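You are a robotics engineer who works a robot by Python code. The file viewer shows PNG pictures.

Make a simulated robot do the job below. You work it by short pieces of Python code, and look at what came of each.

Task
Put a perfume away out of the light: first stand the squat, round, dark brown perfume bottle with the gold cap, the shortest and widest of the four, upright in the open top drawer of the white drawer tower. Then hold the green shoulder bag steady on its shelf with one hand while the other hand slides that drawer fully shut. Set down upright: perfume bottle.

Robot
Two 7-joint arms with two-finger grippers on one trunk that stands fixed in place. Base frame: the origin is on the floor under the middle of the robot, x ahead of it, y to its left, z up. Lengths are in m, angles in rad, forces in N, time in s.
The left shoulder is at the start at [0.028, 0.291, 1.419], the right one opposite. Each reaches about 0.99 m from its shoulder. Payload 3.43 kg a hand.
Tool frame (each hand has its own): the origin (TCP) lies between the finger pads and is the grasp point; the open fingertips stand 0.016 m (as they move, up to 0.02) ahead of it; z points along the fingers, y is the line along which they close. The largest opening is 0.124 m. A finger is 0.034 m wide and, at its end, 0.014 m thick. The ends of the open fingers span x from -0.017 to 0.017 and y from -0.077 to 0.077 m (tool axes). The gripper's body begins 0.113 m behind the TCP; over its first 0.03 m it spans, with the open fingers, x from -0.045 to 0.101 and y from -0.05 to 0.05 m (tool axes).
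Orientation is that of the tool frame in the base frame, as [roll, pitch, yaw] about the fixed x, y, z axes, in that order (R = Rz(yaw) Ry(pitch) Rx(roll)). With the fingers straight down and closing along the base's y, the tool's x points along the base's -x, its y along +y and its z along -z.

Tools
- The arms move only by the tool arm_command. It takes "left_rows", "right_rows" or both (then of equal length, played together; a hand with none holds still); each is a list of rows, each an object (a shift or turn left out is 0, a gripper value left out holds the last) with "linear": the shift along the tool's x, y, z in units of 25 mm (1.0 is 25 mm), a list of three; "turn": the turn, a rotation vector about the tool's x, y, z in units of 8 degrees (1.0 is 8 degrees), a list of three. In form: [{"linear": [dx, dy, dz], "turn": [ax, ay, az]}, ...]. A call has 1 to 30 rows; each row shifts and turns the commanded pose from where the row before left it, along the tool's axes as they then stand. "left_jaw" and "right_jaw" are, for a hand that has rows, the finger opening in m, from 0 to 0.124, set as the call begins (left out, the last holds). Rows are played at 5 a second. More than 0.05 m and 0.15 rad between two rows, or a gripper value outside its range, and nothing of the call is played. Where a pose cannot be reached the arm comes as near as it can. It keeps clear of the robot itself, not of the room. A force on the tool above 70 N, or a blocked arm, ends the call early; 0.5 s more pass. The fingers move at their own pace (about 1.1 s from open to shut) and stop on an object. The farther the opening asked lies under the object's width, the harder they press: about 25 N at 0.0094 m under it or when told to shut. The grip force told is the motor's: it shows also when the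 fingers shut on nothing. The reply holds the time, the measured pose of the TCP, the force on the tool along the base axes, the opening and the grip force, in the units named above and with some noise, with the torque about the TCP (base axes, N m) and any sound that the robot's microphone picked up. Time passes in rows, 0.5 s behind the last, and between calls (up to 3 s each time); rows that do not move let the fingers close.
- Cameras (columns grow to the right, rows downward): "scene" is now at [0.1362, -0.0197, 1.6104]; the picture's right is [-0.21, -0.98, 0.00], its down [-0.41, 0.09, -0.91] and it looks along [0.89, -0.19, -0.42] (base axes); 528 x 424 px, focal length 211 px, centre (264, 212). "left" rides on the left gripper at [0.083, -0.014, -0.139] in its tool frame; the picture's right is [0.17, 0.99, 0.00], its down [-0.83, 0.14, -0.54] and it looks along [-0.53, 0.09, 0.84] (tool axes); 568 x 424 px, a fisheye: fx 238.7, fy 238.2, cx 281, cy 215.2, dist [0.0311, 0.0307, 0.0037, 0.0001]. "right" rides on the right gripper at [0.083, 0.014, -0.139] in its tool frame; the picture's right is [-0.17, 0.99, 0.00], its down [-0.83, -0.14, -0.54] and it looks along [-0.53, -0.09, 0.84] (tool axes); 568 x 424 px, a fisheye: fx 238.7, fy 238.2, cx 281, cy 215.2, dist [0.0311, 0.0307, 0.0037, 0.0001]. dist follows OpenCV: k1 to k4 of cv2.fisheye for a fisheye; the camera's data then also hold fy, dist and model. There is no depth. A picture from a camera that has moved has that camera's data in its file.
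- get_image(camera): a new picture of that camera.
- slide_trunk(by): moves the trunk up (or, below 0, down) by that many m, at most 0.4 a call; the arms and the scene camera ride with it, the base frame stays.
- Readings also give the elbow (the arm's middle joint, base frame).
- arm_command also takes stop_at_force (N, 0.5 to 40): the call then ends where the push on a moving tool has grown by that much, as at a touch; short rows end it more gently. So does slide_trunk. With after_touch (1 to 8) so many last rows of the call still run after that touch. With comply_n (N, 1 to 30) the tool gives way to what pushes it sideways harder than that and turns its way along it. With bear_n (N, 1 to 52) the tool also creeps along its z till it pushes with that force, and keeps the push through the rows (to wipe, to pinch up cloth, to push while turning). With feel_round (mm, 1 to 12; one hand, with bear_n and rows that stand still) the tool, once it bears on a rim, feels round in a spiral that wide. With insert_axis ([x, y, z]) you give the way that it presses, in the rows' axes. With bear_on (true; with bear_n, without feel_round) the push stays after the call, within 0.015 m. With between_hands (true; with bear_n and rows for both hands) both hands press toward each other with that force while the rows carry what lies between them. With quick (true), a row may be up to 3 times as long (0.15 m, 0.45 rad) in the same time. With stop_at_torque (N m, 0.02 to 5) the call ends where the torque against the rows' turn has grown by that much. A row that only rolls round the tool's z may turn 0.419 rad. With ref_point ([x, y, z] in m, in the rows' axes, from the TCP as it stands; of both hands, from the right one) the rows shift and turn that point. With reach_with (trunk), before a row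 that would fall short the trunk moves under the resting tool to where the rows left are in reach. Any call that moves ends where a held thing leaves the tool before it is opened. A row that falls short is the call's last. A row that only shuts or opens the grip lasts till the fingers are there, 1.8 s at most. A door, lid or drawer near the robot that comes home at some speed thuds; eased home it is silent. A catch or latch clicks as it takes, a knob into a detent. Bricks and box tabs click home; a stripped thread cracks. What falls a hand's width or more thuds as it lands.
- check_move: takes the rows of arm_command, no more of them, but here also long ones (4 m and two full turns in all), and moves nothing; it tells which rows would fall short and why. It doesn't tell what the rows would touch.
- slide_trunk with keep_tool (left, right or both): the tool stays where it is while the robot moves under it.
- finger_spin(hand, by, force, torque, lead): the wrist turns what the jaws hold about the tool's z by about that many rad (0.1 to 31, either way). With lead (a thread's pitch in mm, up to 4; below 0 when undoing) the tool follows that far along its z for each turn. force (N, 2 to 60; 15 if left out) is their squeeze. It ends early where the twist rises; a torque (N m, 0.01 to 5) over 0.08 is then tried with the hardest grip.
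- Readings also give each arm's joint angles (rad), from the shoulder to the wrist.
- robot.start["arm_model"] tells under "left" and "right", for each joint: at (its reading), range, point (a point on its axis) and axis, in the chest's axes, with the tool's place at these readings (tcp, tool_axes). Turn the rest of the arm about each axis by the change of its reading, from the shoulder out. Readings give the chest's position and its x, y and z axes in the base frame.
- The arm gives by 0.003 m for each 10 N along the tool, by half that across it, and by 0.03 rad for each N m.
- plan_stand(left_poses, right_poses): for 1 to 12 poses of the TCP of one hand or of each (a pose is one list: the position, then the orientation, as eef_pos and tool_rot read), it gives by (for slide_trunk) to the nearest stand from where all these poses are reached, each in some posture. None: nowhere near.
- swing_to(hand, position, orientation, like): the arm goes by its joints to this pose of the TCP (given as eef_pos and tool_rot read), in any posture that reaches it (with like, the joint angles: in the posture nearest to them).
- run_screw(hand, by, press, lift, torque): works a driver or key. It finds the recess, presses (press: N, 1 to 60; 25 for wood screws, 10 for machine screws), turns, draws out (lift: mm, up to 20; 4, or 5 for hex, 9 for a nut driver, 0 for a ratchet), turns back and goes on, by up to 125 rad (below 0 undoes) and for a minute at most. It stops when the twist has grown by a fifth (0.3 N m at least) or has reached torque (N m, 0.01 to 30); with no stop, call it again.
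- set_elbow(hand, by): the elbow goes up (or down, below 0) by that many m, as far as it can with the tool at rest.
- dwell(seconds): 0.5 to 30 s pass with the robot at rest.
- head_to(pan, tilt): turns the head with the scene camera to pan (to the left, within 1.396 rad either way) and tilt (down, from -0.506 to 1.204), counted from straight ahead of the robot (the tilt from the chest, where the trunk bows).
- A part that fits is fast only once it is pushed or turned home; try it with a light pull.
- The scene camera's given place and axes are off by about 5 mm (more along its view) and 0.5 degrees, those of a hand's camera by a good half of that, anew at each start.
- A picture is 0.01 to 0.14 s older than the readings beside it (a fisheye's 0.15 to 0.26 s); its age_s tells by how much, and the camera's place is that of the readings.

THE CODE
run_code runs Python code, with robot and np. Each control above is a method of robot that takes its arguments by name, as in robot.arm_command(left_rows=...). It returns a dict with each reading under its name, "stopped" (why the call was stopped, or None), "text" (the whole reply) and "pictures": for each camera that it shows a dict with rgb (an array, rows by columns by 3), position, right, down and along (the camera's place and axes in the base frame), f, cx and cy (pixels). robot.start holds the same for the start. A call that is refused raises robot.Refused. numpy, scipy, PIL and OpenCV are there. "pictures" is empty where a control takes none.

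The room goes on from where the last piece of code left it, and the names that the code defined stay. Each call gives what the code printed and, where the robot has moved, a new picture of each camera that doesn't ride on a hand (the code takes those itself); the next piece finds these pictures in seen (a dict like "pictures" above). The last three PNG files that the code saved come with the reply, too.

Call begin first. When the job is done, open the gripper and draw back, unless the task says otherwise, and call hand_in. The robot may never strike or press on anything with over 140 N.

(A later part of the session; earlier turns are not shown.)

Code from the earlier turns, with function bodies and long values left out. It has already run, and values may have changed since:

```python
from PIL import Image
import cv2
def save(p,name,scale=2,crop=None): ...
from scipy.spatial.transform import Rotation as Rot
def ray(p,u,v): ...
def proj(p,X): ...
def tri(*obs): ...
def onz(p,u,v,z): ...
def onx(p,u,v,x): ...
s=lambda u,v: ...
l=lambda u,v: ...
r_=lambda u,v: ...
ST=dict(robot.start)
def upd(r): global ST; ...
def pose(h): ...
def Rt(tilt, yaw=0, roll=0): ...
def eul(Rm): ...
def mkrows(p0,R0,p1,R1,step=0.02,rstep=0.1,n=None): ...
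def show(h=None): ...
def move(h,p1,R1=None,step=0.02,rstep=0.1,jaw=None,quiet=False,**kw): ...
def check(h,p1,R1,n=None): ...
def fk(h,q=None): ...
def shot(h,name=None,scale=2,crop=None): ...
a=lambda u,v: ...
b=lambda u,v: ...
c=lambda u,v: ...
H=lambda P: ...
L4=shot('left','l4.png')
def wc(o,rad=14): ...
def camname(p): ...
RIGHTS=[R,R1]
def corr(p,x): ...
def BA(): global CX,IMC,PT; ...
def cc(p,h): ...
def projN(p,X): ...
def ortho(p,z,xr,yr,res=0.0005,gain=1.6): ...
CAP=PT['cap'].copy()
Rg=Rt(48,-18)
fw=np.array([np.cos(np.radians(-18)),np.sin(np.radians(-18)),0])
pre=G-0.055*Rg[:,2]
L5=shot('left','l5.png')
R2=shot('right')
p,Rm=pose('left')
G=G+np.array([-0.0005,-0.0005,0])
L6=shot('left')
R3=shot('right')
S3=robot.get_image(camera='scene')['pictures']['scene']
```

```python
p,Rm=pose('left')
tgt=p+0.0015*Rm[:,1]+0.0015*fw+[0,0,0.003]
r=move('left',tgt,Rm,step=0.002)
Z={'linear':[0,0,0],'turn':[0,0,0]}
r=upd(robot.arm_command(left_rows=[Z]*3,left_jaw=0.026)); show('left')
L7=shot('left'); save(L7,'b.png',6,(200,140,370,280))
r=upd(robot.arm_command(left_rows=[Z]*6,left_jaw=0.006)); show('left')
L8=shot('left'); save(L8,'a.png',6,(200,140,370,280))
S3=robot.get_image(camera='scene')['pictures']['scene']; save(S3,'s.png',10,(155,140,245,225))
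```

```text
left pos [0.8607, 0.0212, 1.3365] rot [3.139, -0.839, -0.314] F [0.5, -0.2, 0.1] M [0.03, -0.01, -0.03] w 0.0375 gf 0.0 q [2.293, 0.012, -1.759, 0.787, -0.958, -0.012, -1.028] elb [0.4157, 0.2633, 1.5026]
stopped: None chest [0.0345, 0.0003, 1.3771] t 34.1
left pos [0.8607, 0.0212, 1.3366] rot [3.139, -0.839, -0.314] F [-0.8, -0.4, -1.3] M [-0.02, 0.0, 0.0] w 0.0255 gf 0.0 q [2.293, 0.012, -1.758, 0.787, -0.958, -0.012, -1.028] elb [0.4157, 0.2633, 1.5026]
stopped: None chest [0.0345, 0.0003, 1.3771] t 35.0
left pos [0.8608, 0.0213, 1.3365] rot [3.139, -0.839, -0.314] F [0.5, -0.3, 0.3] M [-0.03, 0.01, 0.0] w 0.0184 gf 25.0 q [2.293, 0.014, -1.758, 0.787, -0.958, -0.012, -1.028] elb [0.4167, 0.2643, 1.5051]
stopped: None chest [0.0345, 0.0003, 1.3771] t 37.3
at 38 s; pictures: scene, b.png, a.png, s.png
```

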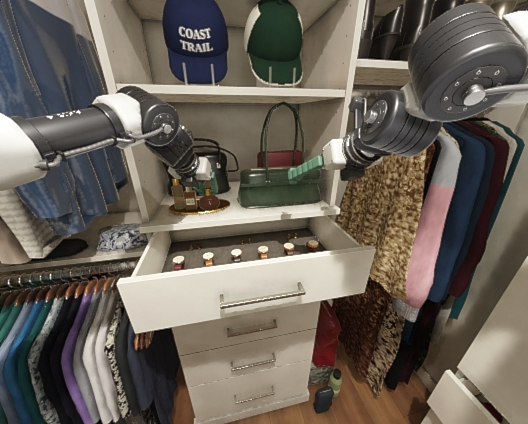

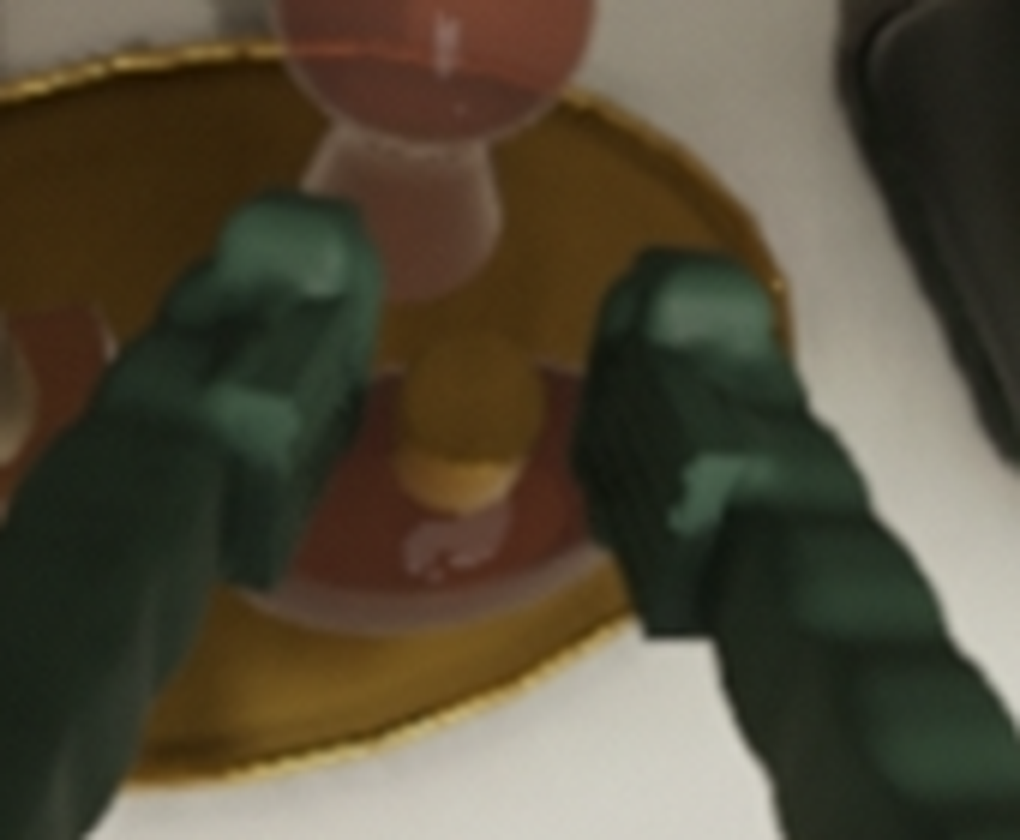

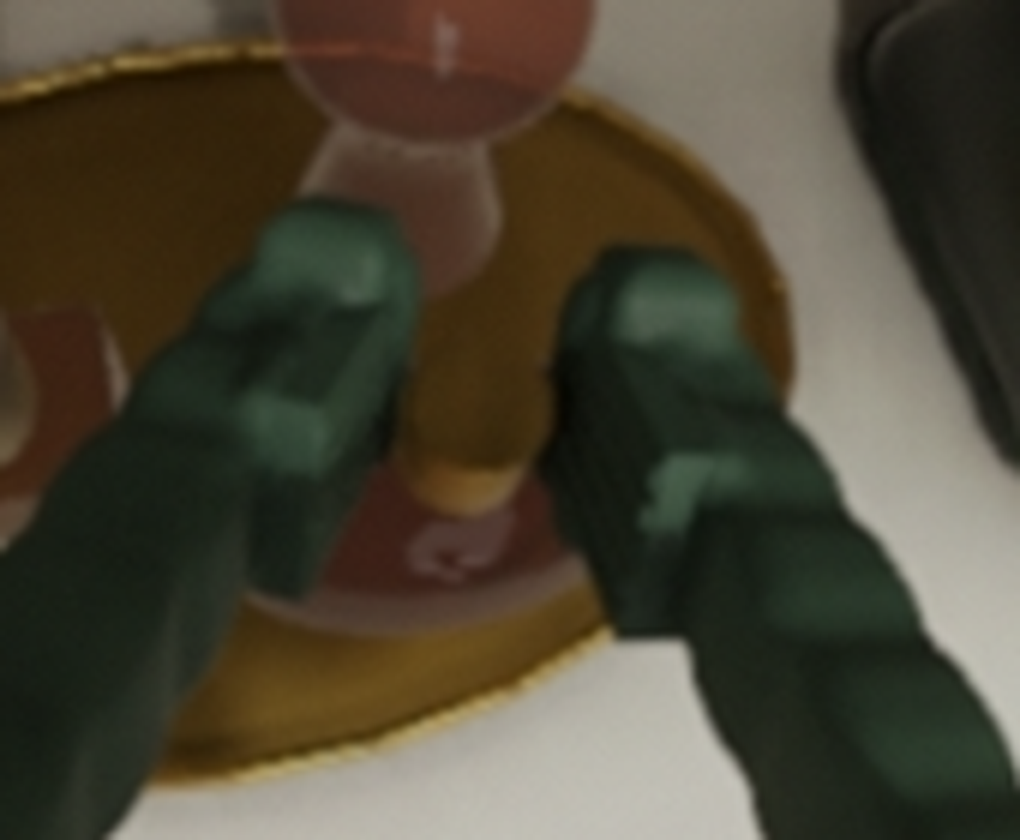

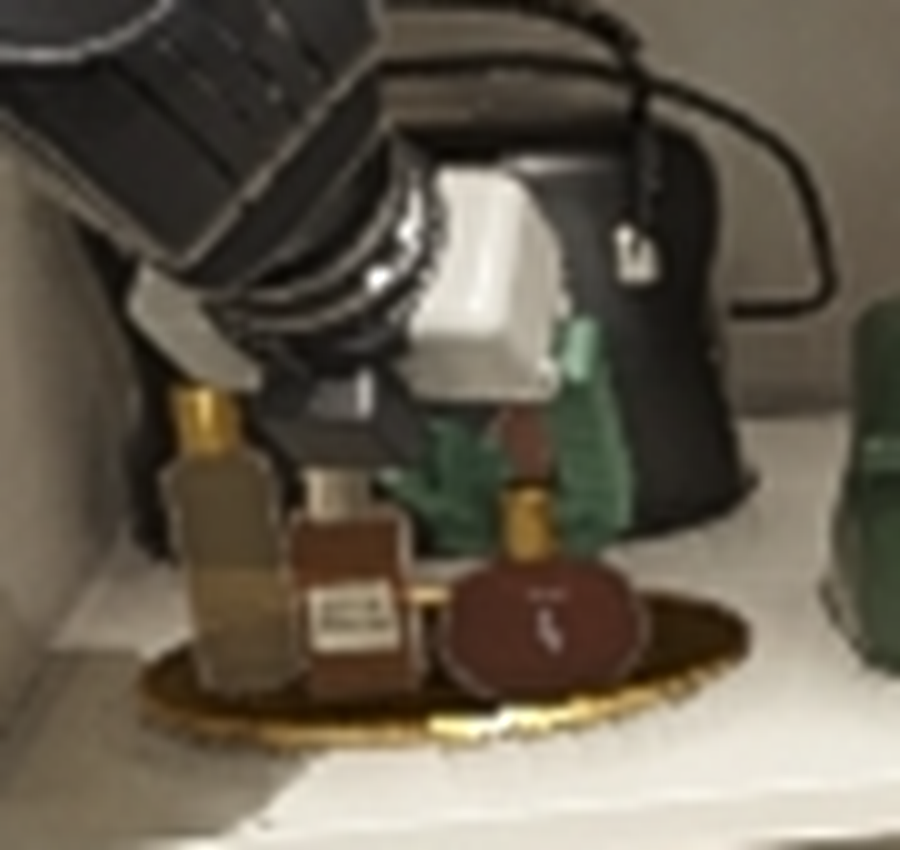

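```python
PG,RG=pose('left')
r=upd(robot.dwell(seconds=1.0)); print('before',ST['left_ft_force'],ST['left_moment'])
r=move('left',PG+[-0.006,0,0.03],RG,step=0.005)
r=upd(robot.dwell(seconds=1.0)); print('after',ST['left_ft_force'],ST['left_moment'],ST['left_grip_width'])
L9=shot('left'); save(L9,'a.png',6,(200,140,370,280))
S3=robot.get_image(camera='scene')['pictures']['scene']; save(S3,'s.png',10,(155,140,245,225))
```

```text
before [0.4, 0.0, 0.3] [-0.05, 0.0, 0.03]
left pos [0.8529, 0.0214, 1.3673] rot [3.139, -0.839, -0.314] F [-0.2, 0.1, -2.7] M [0.0, 0.01, -0.02] w 0.0184 gf 24.9 q [2.337, 0.002, -1.745, 0.766, -1.002, 0.016, -1.03] elb [0.4084, 0.2597, 1.5199]
stopped: None chest [0.0346, 0.0003, 1.3771] t 40.6
after [0.2, -0.3, -1.3] [-0.02, -0.01, -0.01] 0.0184
at 42 s; pictures: scene, a.png, s.png
```

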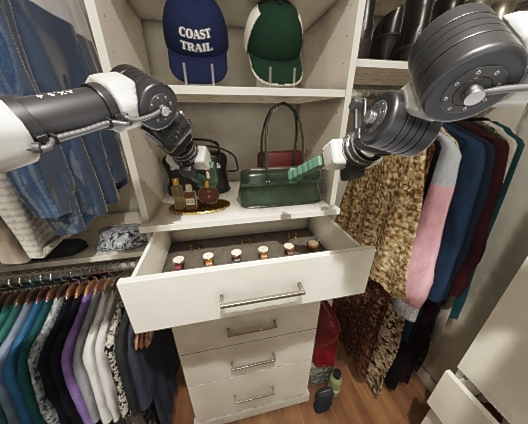

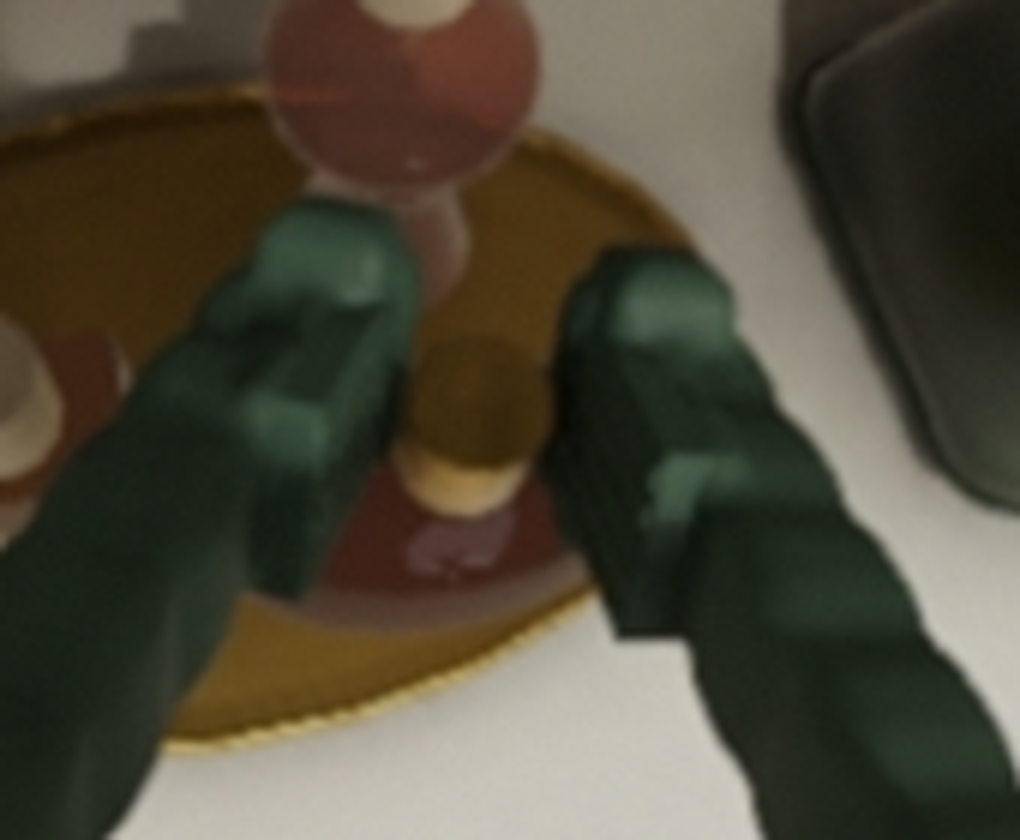

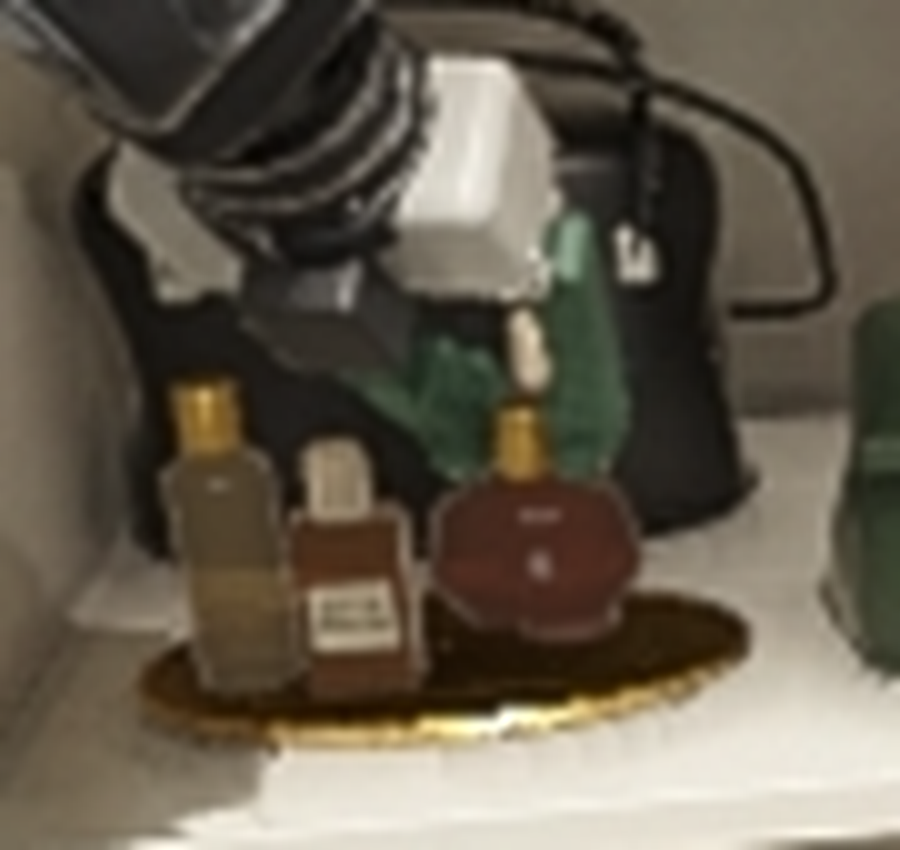

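```python
def Ryaw(y): return Rot.from_euler('z',y+18,degrees=True).as_matrix()@RG
r=move('left',[0.715,0.0,1.37],RG,step=0.012)
r=move('left',[0.713,-0.005,1.37],Ryaw(-45),rstep=0.06)
print(fk('left')[0])
for y in (-60,-70,-80):
    p0,R0=pose('left')
    rows=mkrows(p0,R0,p0,Ryaw(y),n=5)+mkrows(p0,Ryaw(y),[0.713,-0.005,1.17],Ryaw(y),n=8)
    print(y,robot.check_move(left_rows=rows)['text'])
L10=shot('left','a.png')
R4=shot('right','r2.png'); RIGHTS.append(R4)
S4=robot.get_image(camera='scene')['pictures']['scene']; save(S4,'s.png',4,(0,60,280,330))
```

```text
left pos [0.7169, -0.0006, 1.3705] rot [3.141, -0.842, -0.316] F [-0.4, 0.0, -1.9] M [0.0, 0.03, 0.02] w 0.0184 gf 24.9 q [2.405, 0.192, -1.595, 1.445, -1.213, -0.229, -0.611] elb [0.3926, 0.3333, 1.5492]
stopped: None chest [0.0344, 0.0003, 1.3771] t 44.9
left pos [0.7114, -0.0043, 1.3713] rot [3.133, -0.841, -0.786] F [0.2, 0.2, -1.9] M [0.03, 0.05, 0.01] w 0.0184 gf 24.7 q [2.325, 0.354, -1.545, 1.436, -0.984, 0.054, -1.14] elb [0.396, 0.3973, 1.5164]
stopped: None chest [0.0347, 0.0003, 1.3771] t 47.0
[[ 0.0535  0.2164  1.3702]
 [ 0.0535  0.2913  1.3702]
 [ 0.1532  0.3313  1.4126]
 [ 0.3955  0.3946  1.5165]
 [ 0.5378  0.167   1.5845]
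 [ 0.5832  0.1261  1.5325]
 [ 0.6118  0.0968  1.4958]
 [ 0.7109 -0.0045  1.3692]]
-60 every row is in reach
-70 every row is in reach
-80 every row is in reach
at 48 s; pictures: scene, a.png, r2.png, s.png
```

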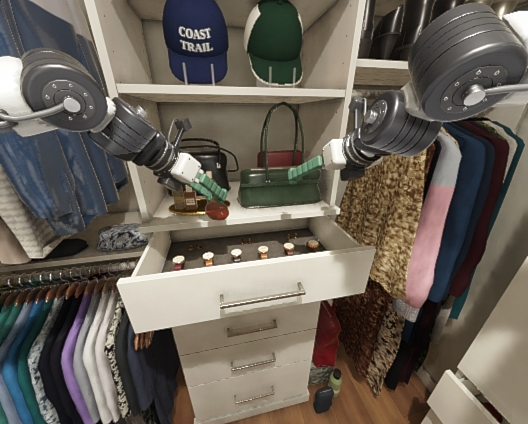

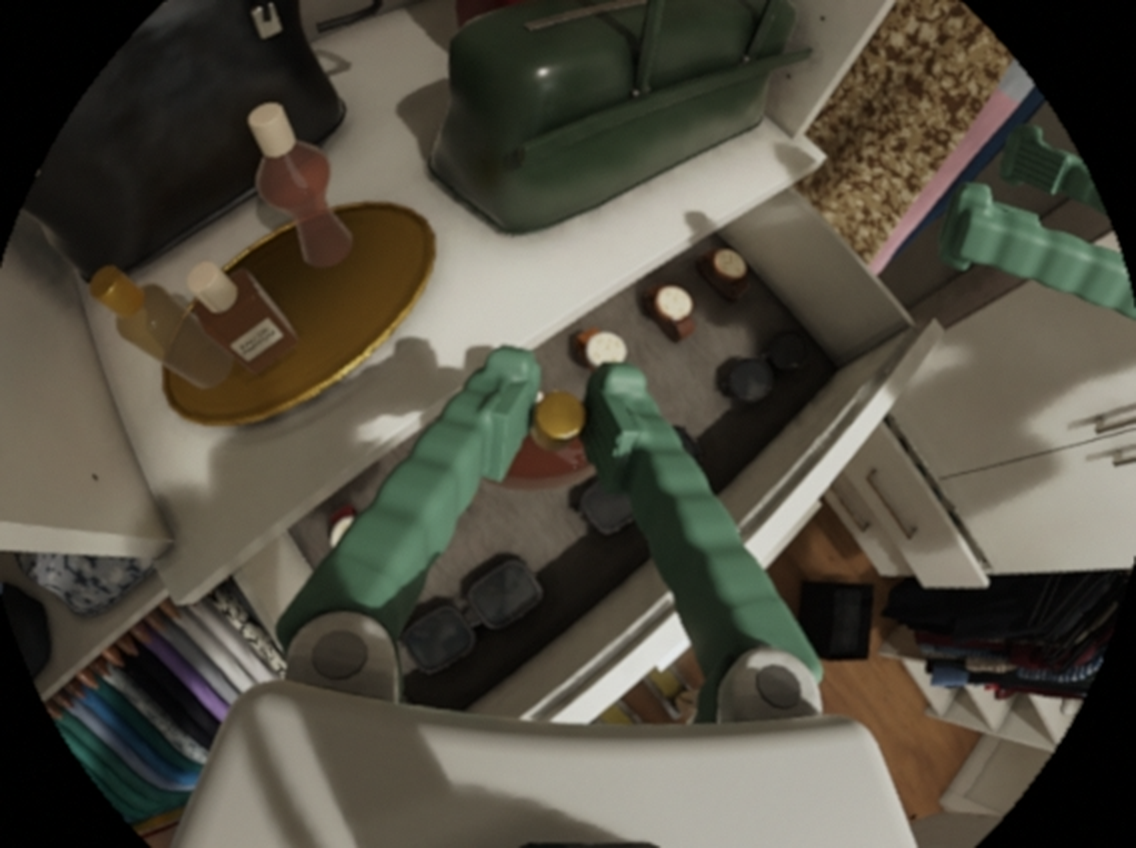

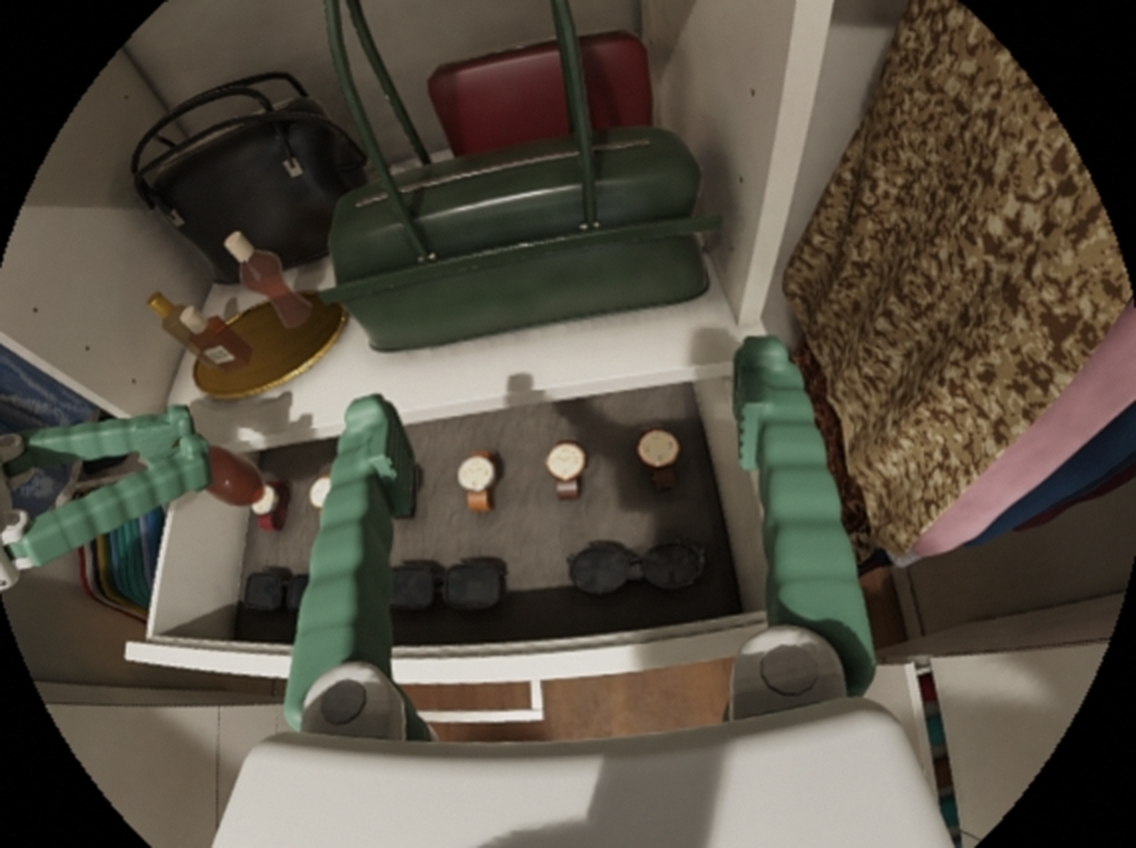

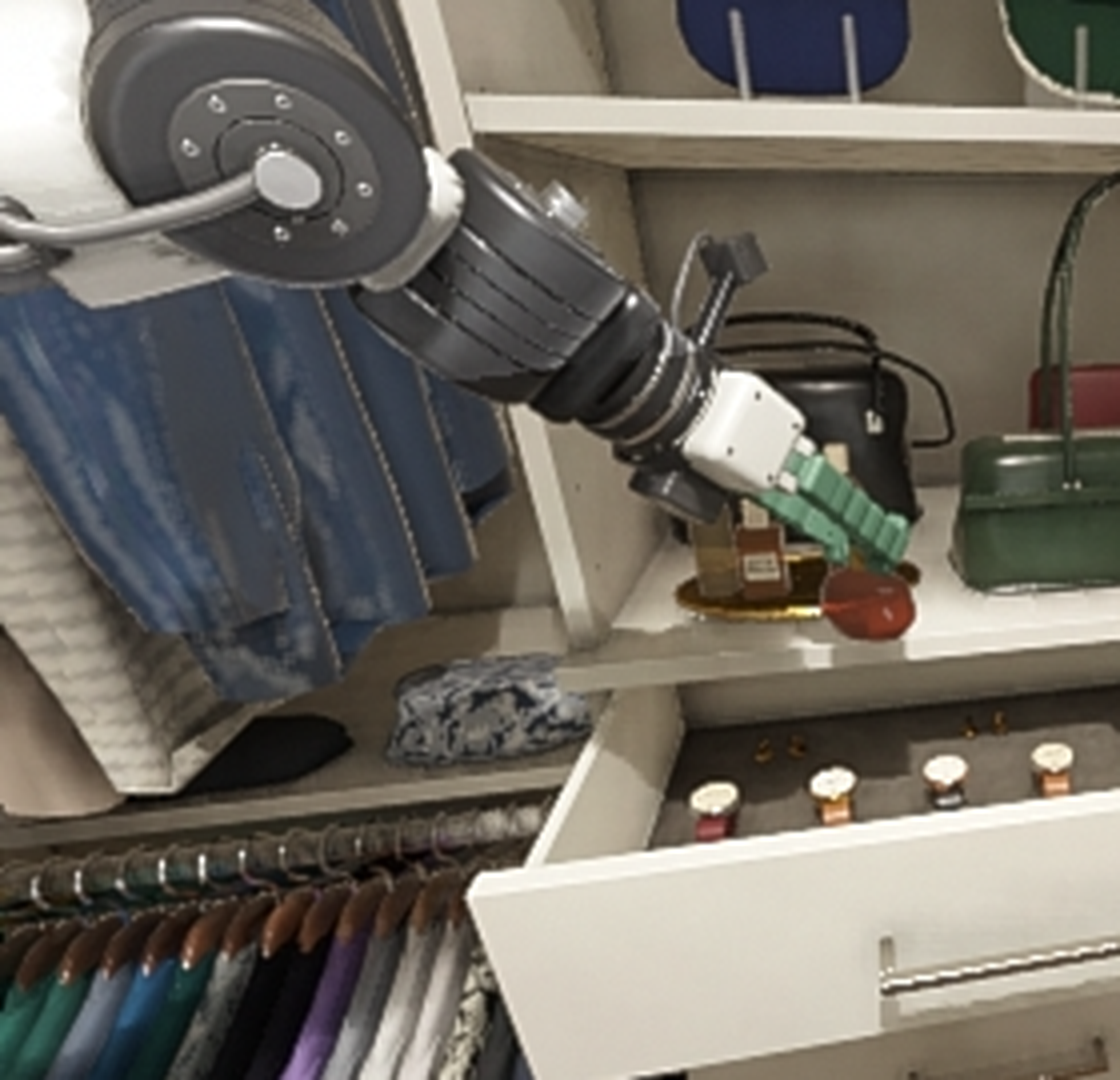

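```python
p,Rm=pose('left')
S4c=cc(S4,'scene')
for nm,(u,v) in dict(boxfront=(712,522),boxback=(632,485),boxfrontup=(728,495),cam=(735,255),j6low=(440,385),j6b=(355,305),j5low=(300,285),bottom=(868,640),bodylow=(745,495)).items():
    o,d=ray(S4c,u/4-.5,60+v/4-.5)
    for yy in (0,0.015):
        t=((p+yy*Rm[:,1]-o)@Rm[:,1])/(d@Rm[:,1]); X=o+t*d
        print(nm,yy,Rm.T@(X-p),X)
# where would the jacket's lower edge be, along scene rays, seen in L1/L4
im=np.array(Image.fromarray(L4['rgb'].astype('uint8')).resize((1136,848),Image.LANCZOS))
for k,(u,v) in enumerate([(475,560),(430,610),(335,680),(200,690),(150,630)]):
    for x in (0.6,0.65,0.7,0.75,0.8,0.85,0.9,1.0):
        X=onx(S4c,u/4-.5,60+v/4-.5,x); q=(proj(cc(L4,'left'),X)+.5)*2
        cv2.circle(im,(int(q[0]),int(q[1])),3,[(255,0,0),(0,255,0),(255,255,0),(255,0,255),(0,255,255)][k],-1)
        if k in(0,2): cv2.putText(im,str(x),(int(q[0])+4,int(q[1])),0,0.4,(255,255,255))
    print(k,onx(S4c,u/4-.5,60+v/4-.5,0.7),onx(S4c,u/4-.5,60+v/4-.5,0.8))
Image.fromarray(im).crop((0,100,500,700)).resize((1000,1200)).save('o.png')
```

```text
boxfront 0 [-0.0431  0.     -0.101 ] [0.6385 0.0699 1.4066]
boxfront 0.015 [-0.0455  0.015  -0.1121] [0.621  0.0664 1.4122]
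boxback 0 [-0.0469  0.     -0.1503] [0.6111 0.098  1.4366]
boxback 0.015 [-0.0491  0.015  -0.1595] [0.5945 0.0934 1.4411]
boxfrontup 0 [-0.0259 -0.     -0.0997] [0.6473 0.0611 1.4184]
boxfrontup 0.015 [-0.029   0.015  -0.1108] [0.6294 0.0579 1.4237]
cam 0 [ 0.0812 -0.     -0.1591] [0.6668 0.0423 1.5379]
cam 0.015 [ 0.074   0.015  -0.1679] [0.6482 0.0398 1.5385]
j6low 0 [-0.0498 -0.     -0.2399] [0.5631 0.1471 1.4941]
j6low 0.015 [-0.0519  0.015  -0.2456] [0.5484 0.1407 1.4964]
j6b 0 [-0.0393  0.     -0.2751] [0.5496 0.161  1.5254]
j6b 0.015 [-0.0419  0.015  -0.2795] [0.5355 0.154  1.5265]
j5low 0 [-0.043   0.     -0.2906] [0.5399 0.171  1.533 ]
j5low 0.015 [-0.0454  0.015  -0.2944] [0.5261 0.1636 1.5338]
bottom 0 [-0.06    0.      0.0503] [ 0.7093 -0.0028  1.2931]
bottom 0.015 [-0.0617  0.015   0.0334] [ 0.689  -0.0035  1.3031]
bodylow 0 [-0.0208  0.     -0.09  ] [0.6547 0.0535 1.4158]
bodylow 0.015 [-0.0241  0.015  -0.1015] [0.6365 0.0507 1.4211]
0 [0.7    0.216  1.3721] [0.8    0.2616 1.3371]
1 [0.7    0.2476 1.3427] [0.8    0.2993 1.302 ]
2 [0.7    0.3097 1.302 ] [0.8    0.3732 1.2536]
3 [0.7    0.3784 1.3031] [0.8    0.4551 1.2548]
4 [0.7    0.388  1.3431] [0.8    0.4665 1.3025]
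at 48 s; pictures: o.png
```

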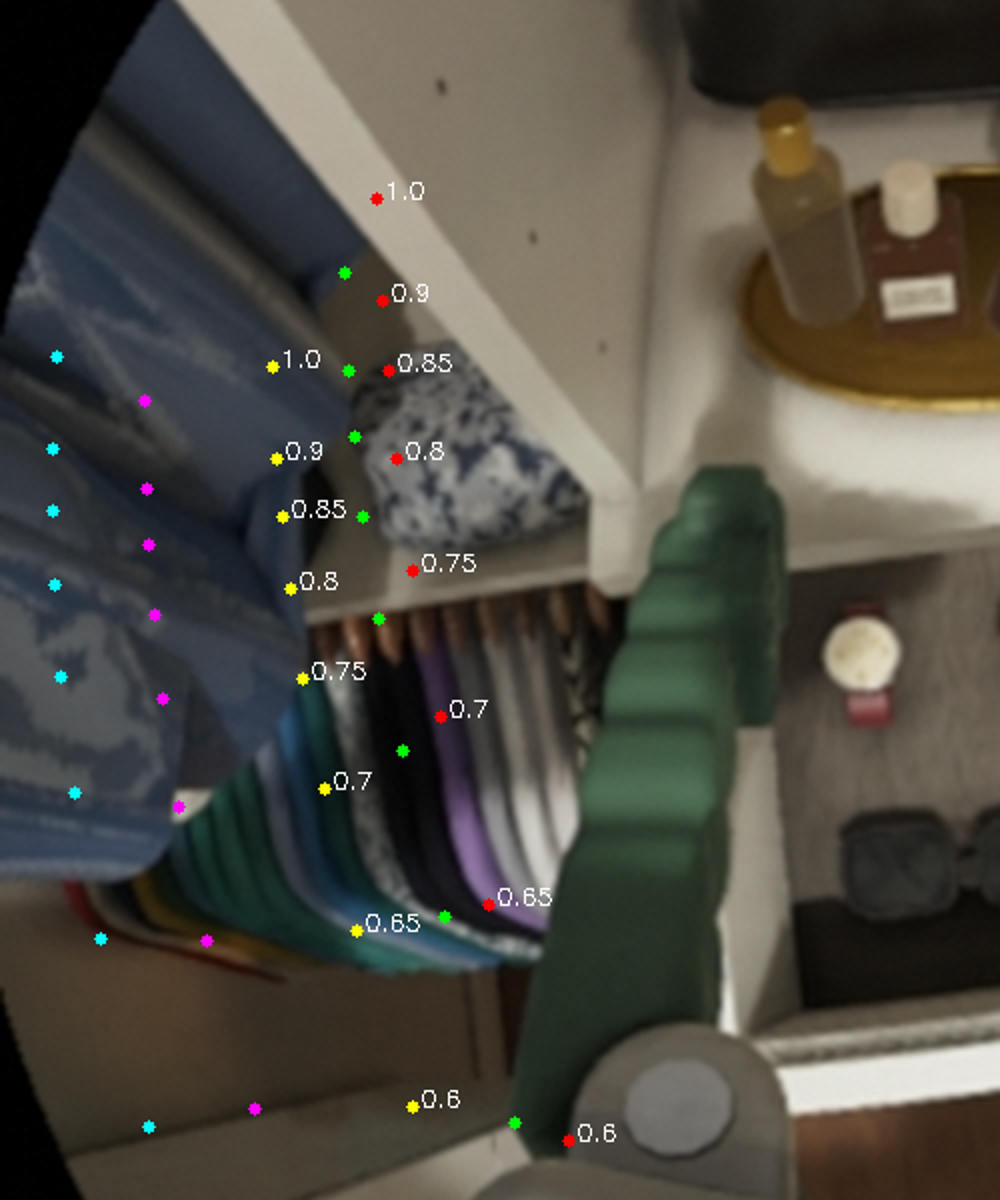

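```python
Rp=Ryaw(-62); SP=np.array([0.7115,-0.003])
r=move('left',[*SP,1.35],Rp,rstep=0.06)
r=move('left',[*SP,1.225],Rp,step=0.008,stop_at_force=5)
print(fk('left')[0])
L11=shot('left','a.png')
R5=shot('right'); RIGHTS.append(R5); save(R5,'r2.png',5,(20,170,240,350))
S5=robot.get_image(camera='scene')['pictures']['scene']; save(S5,'s.png',4,(0,100,280,340))
```

```text
left pos [0.713, -0.0022, 1.3471] rot [3.135, -0.836, -1.07] F [-0.6, 0.5, -1.2] M [0.0, 0.0, 0.01] w 0.0184 gf 24.9 q [2.271, 0.375, -1.569, 1.319, -0.908, 0.307, -1.461] elb [0.4032, 0.4033, 1.4967]
stopped: None chest [0.0349, 0.0003, 1.377] t 49.3
left pos [0.7103, -0.0032, 1.2249] rot [3.14, -0.838, -1.091] F [-0.5, 0.5, -1.0] M [0.03, -0.02, 0.02] w 0.0184 gf 25.6 q [2.049, 0.419, -1.618, 1.419, -0.757, 0.157, -1.539] elb [0.4128, 0.4191, 1.43]
stopped: None chest [0.0325, 0.0002, 1.3849] t 54.6
[[ 0.0514  0.2163  1.3783]
 [ 0.0514  0.2912  1.3783]
 [ 0.1558  0.3382  1.3934]
 [ 0.4124  0.4185  1.4289]
 [ 0.5879  0.2047  1.4415]
 [ 0.6262  0.158   1.3887]
 [ 0.645   0.1218  1.3518]
 [ 0.71   -0.0033  1.2245]]
at 56 s; pictures: scene, a.png, r2.png, s.png
```

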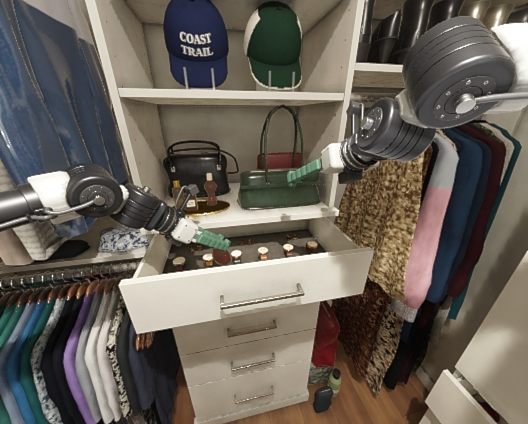

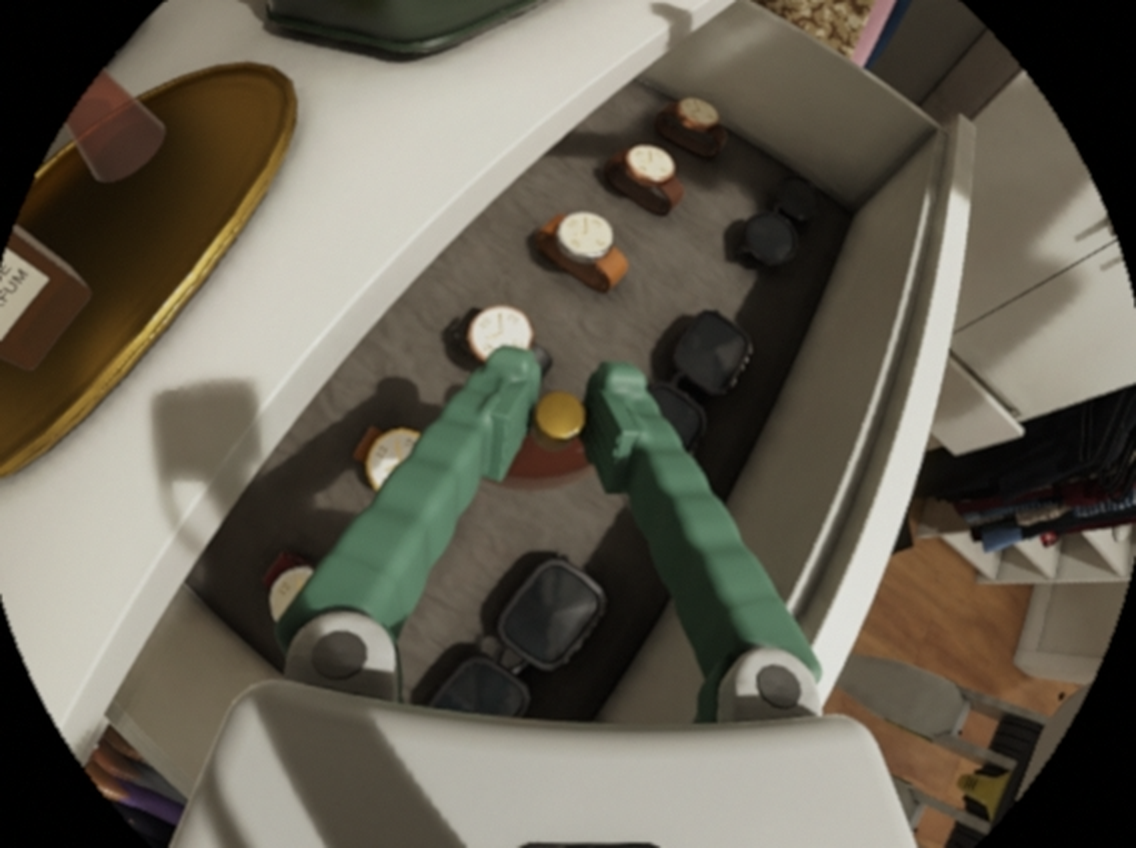

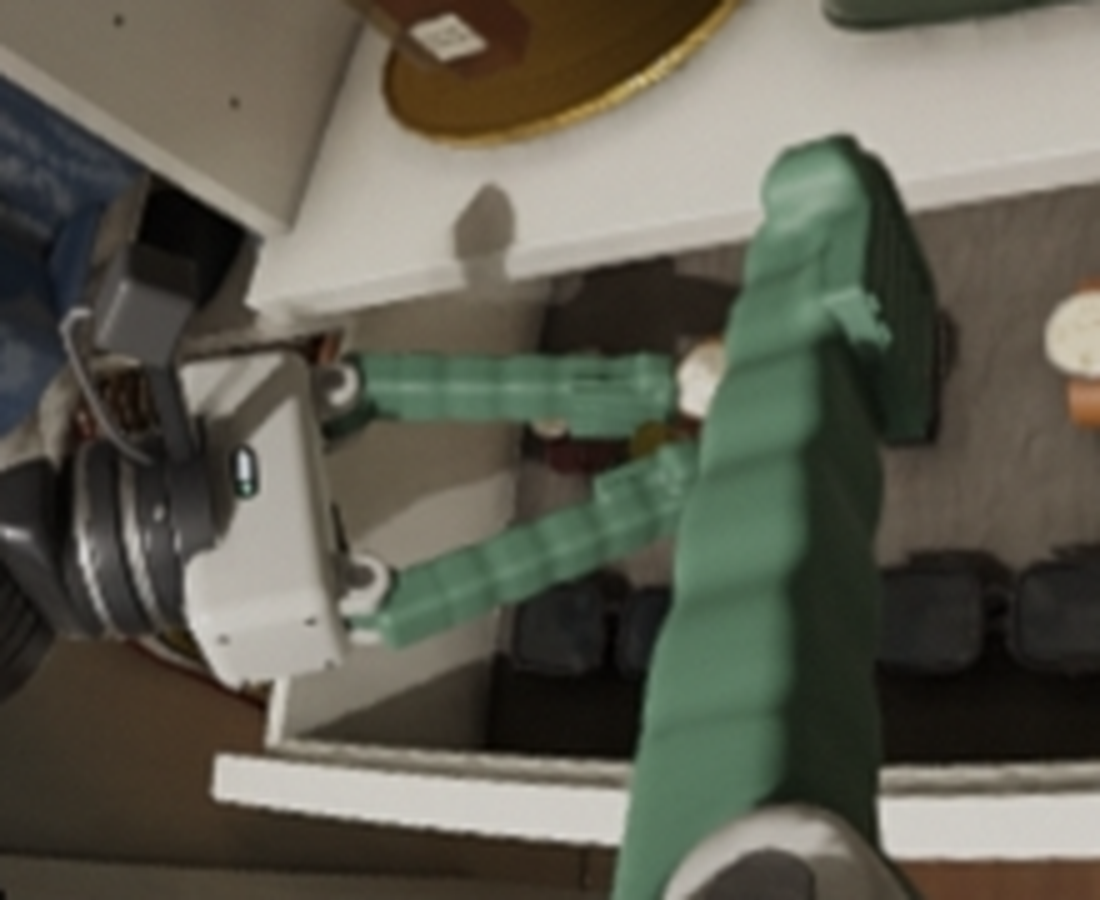

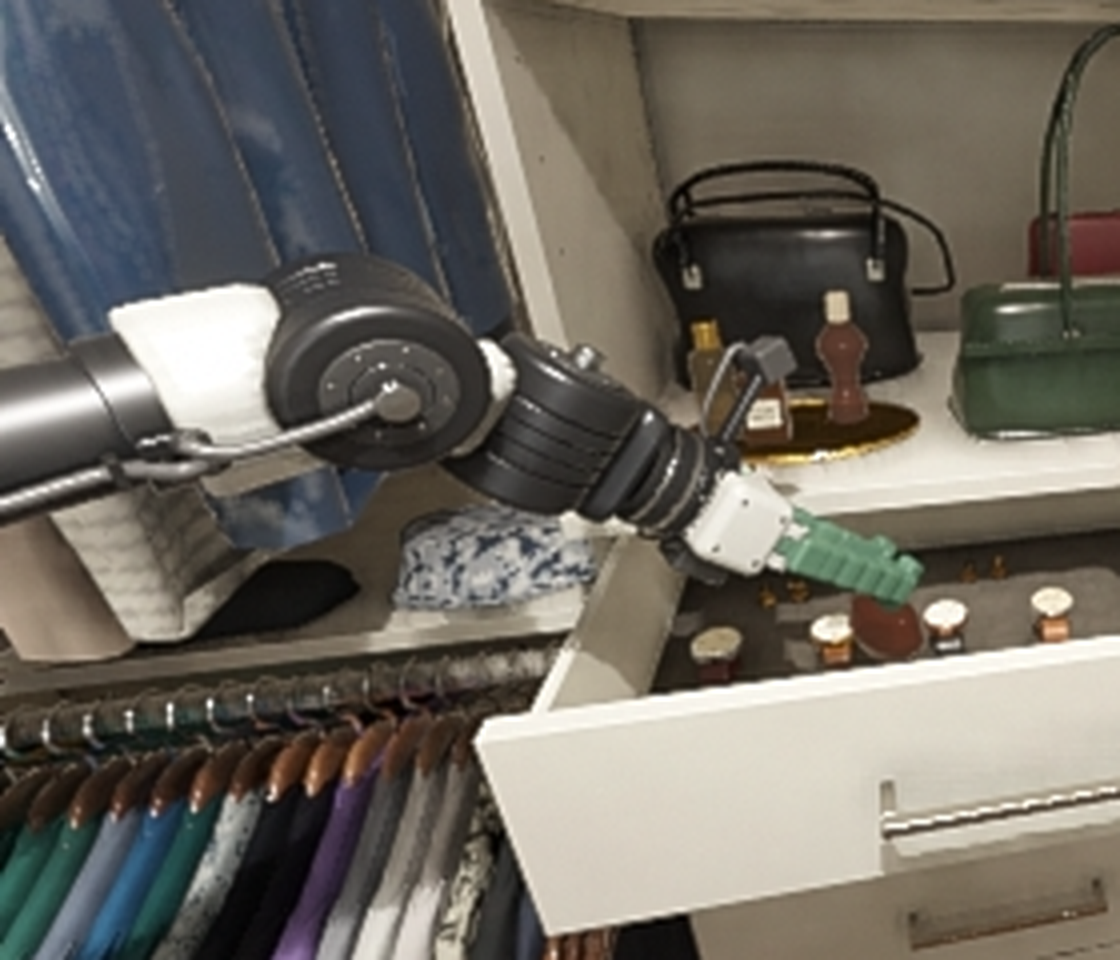

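```python
p,Rm=pose('left')
R5c=cc(R5,'right');S5c=cc(S5,'scene')
rr=lambda u,v:(R5c,20+u/5-.5,170+v/5-.5); ss=lambda u,v:(S5c,u/4-.5,100+v/4-.5)
for nm,o in dict(screw_ft=(rr(310,622),ss(778,521)),screw_bt=(rr(224,639),ss(745,502)),screw_fb=(rr(330,665),ss(756,558))).items():
    X,e=tri(*o);print(nm,X,e,Rm.T@(X-p))
im,f=ortho(cc(L11,'left'),1.115,(0.6,0.82),(-0.15,0.15),res=0.0003)
ax=p[:2]+0.0035*np.array([np.cos(np.radians(-62)),np.sin(np.radians(-62))])
print(ax)
cv2.circle(im,f(*ax),int(0.033/0.0003),(255,0,0),1)
cv2.ellipse(im,f(*ax),(110,65),44,0,360,(0,255,255),1)
Image.fromarray(im).save('o.png')
print(onz(*H(cc(L11,'left'))(890,330),1.22),onz(*H(cc(L11,'left'))(915,400),1.238))
```

```text
screw_ft [0.6285 0.0477 1.3168] [0.0004, 0.0004] [ 0.0128  0.0492 -0.123 ]
screw_bt [0.6194 0.0624 1.3358] [0.0003, 0.0003] [ 0.0154  0.0506 -0.1486]
screw_fb [0.619  0.061  1.2979] [0.0015, 0.0015] [-0.012   0.0516 -0.1224]
[ 0.7119 -0.0063]
[ 0.6004 -0.1419  1.22  ] [ 0.588  -0.0975  1.238 ]
at 56 s; pictures: o.png
```

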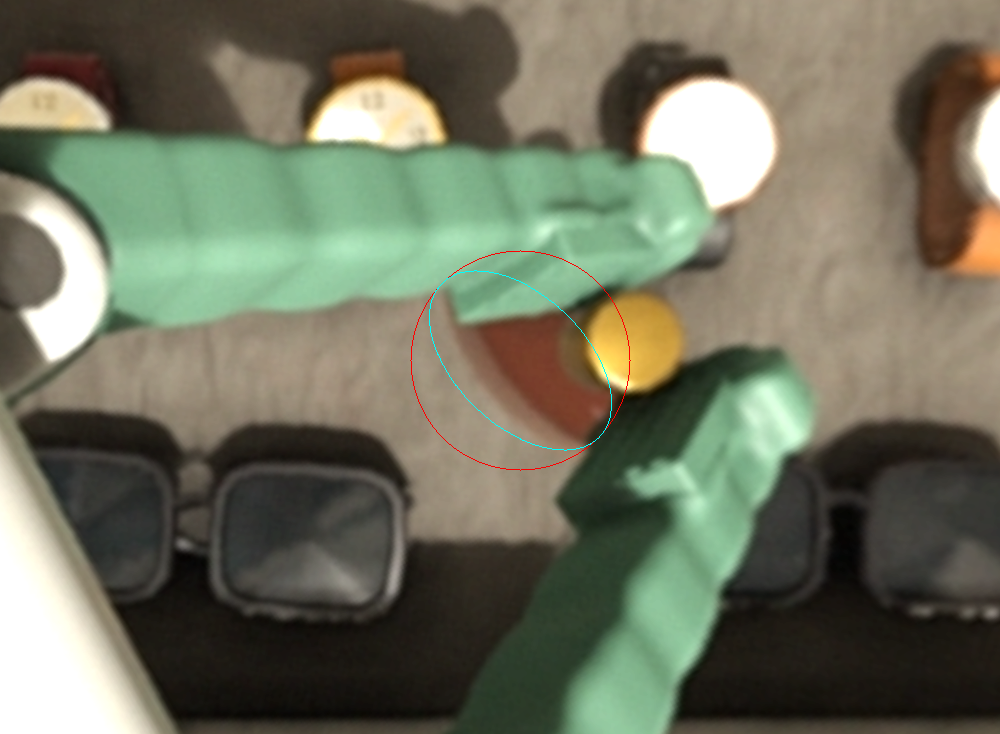

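```python
r=move('left',[0.712,-0.003,1.19],Rp,step=0.005,stop_at_force=3)
if not r['stopped']:
    r=upd(robot.dwell(seconds=1.0)); print('hang',ST['left_ft_force'])
    r=move('left',[0.712,-0.003,1.165],Rp,step=0.001,stop_at_force=2.2)
    r=upd(robot.dwell(seconds=1.0)); show('left')
L12=shot('left','a.png')
save(L12,'b.png',6,(200,140,370,280))
```

```text
left pos [0.7119, -0.0039, 1.19] rot [-3.141, -0.836, -1.081] F [-0.6, -0.3, -1.9] M [0.02, 0.03, 0.04] w 0.0184 gf 24.9 q [1.993, 0.421, -1.634, 1.421, -0.716, 0.119, -1.564] elb [0.4154, 0.4192, 1.4079]
stopped: None chest [0.0326, 0.0001, 1.3849] t 57.5
hang [0.0, 0.0, -1.0]
left pos [0.711, -0.0032, 1.1696] rot [3.134, -0.842, -1.076] F [0.5, -0.5, 0.7] M [0.04, -0.02, 0.02] w 0.0184 gf 25.1 q [1.957, 0.424, -1.641, 1.421, -0.686, 0.105, -1.585] elb [0.4148, 0.4199, 1.3971]
stopped: stopped in row 26 (left hand): the force on the tool changed by as much as was asked; the commanded pose now lies on the row's line, as far along as the tool got chest [0.0324, 0.0001, 1.385] t 64.2
left pos [0.711, -0.0032, 1.1696] rot [3.134, -0.842, -1.076] F [0.1, 0.2, 0.3] M [0.02, -0.01, -0.02] w 0.0184 gf 25.1 q [1.957, 0.424, -1.641, 1.421, -0.686, 0.105, -1.585] elb [0.4148, 0.4199, 1.3971]
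stopped: None chest [0.0324, 0.0001, 1.385] t 65.2
at 66 s; pictures: scene, a.png, b.png
```

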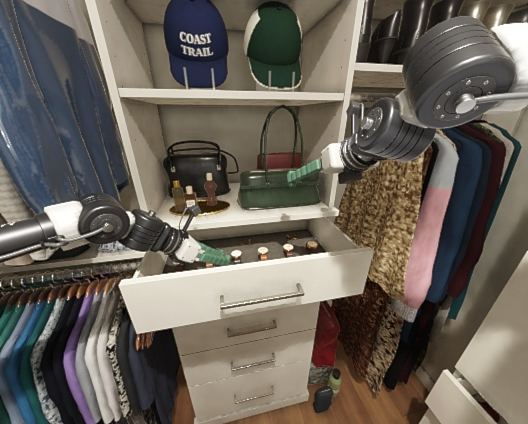

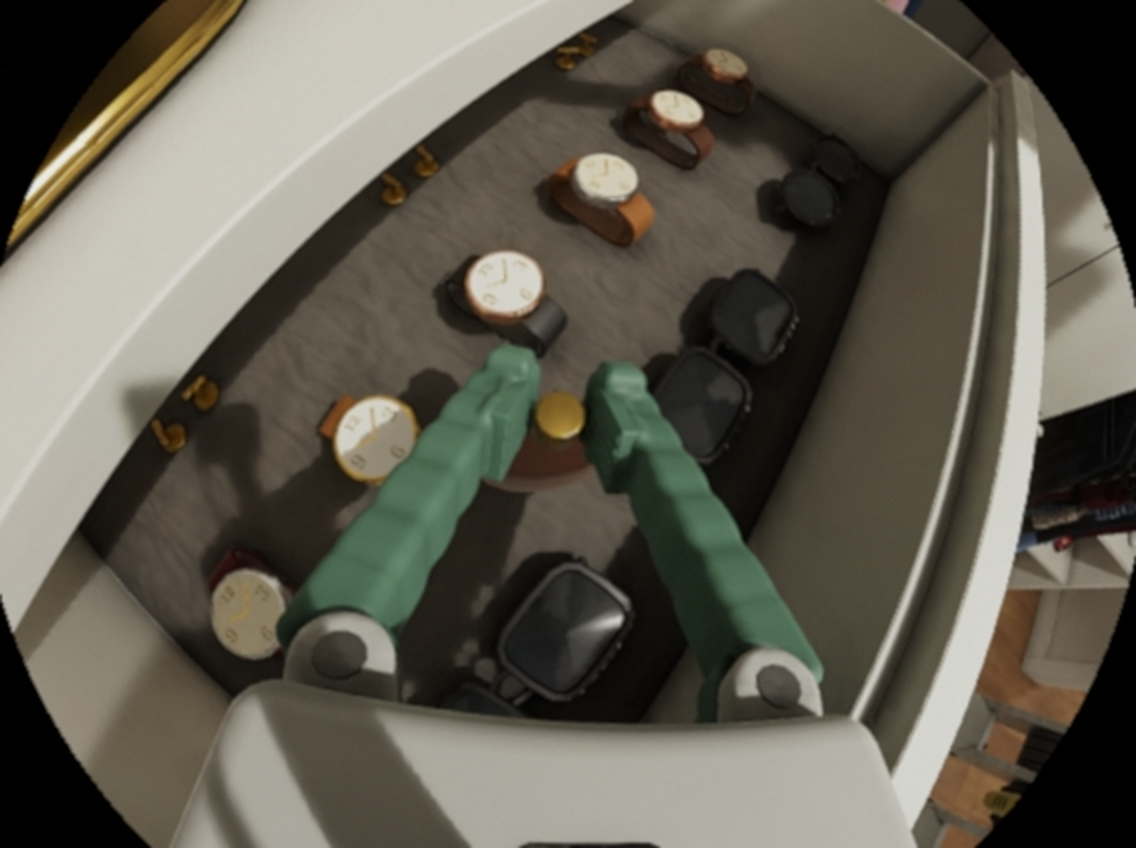

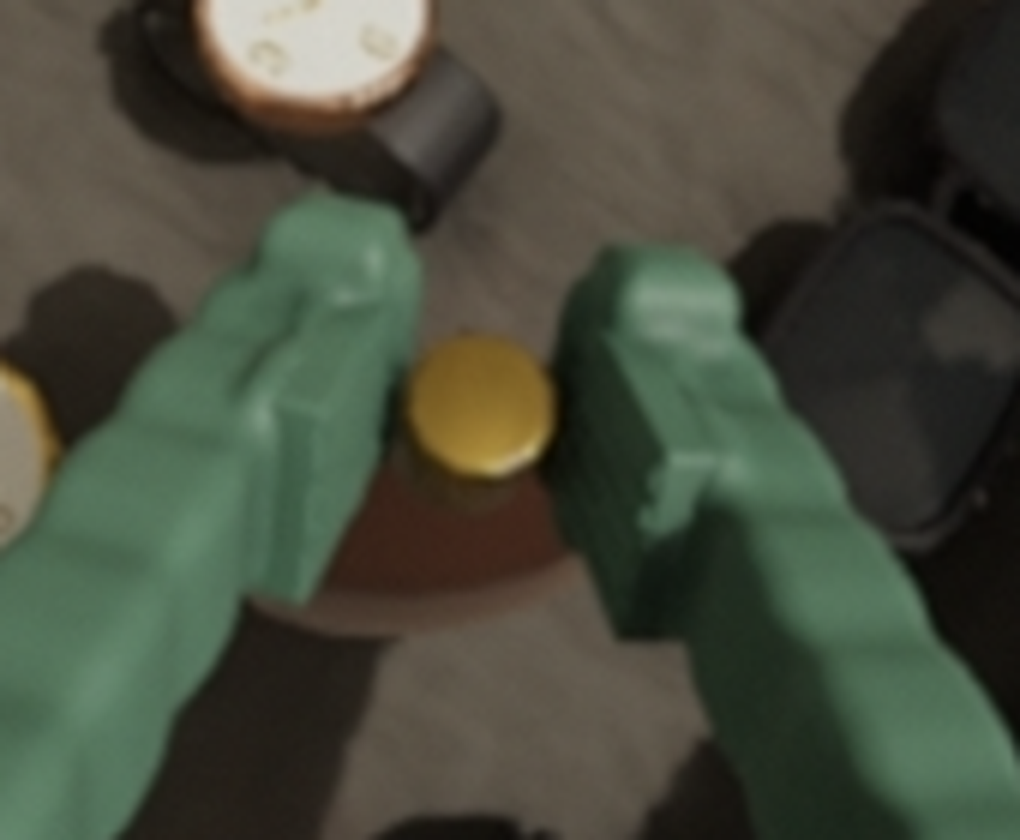

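```python
r=upd(robot.arm_command(left_rows=[Z]*4,left_jaw=0.024)); show('left')
r=upd(robot.arm_command(left_rows=[Z]*4,left_jaw=0.042)); show('left')
L13=shot('left'); save(L13,'b.png',6,(200,140,370,280))
p,Rm=pose('left')
r=move('left',p+[0,0,0.04],Rm,step=0.005,stop_at_force=4)
r=move('left',p+[0,0,0.10],Rm,step=0.01)
L14=shot('left','a.png')
R6=shot('right'); RIGHTS.append(R6); save(R6,'r2.png',5,(20,170,240,350))
```

```text
left pos [0.7111, -0.0031, 1.1696] rot [3.134, -0.842, -1.076] F [0.7, -0.5, 0.1] M [0.01, -0.02, -0.03] w 0.0236 gf 0.1 q [1.957, 0.424, -1.641, 1.421, -0.686, 0.105, -1.585] elb [0.4148, 0.4199, 1.3971]
stopped: None chest [0.0324, 0.0001, 1.385] t 66.9
left pos [0.711, -0.0031, 1.1696] rot [3.134, -0.842, -1.076] F [0.7, 0.3, -0.3] M [0.0, -0.01, 0.01] w 0.0417 gf 0.0 q [1.957, 0.424, -1.641, 1.421, -0.686, 0.105, -1.585] elb [0.4148, 0.4199, 1.3971]
stopped: None chest [0.0324, 0.0001, 1.385] t 68.3
left pos [0.7106, -0.0012, 1.2101] rot [3.134, -0.842, -1.076] F [0.1, -0.3, 0.3] M [-0.02, -0.01, 0.0] w 0.0417 gf 0.1 q [2.016, 0.428, -1.613, 1.424, -0.74, 0.134, -1.552] elb [0.412, 0.4233, 1.4163]
stopped: None chest [0.0323, -0.0, 1.385] t 71.1
left pos [0.7117, -0.0056, 1.2701] rot [3.132, -0.842, -1.076] F [-0.2, 0.5, 0.2] M [0.01, -0.04, 0.02] w 0.0417 gf 0.1 q [2.103, 0.407, -1.576, 1.391, -0.82, 0.194, -1.513] elb [0.4096, 0.4138, 1.4533]
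stopped: None chest [0.0323, -0.0, 1.385] t 72.7
at 74 s; pictures: scene, b.png, a.png, r2.png
```

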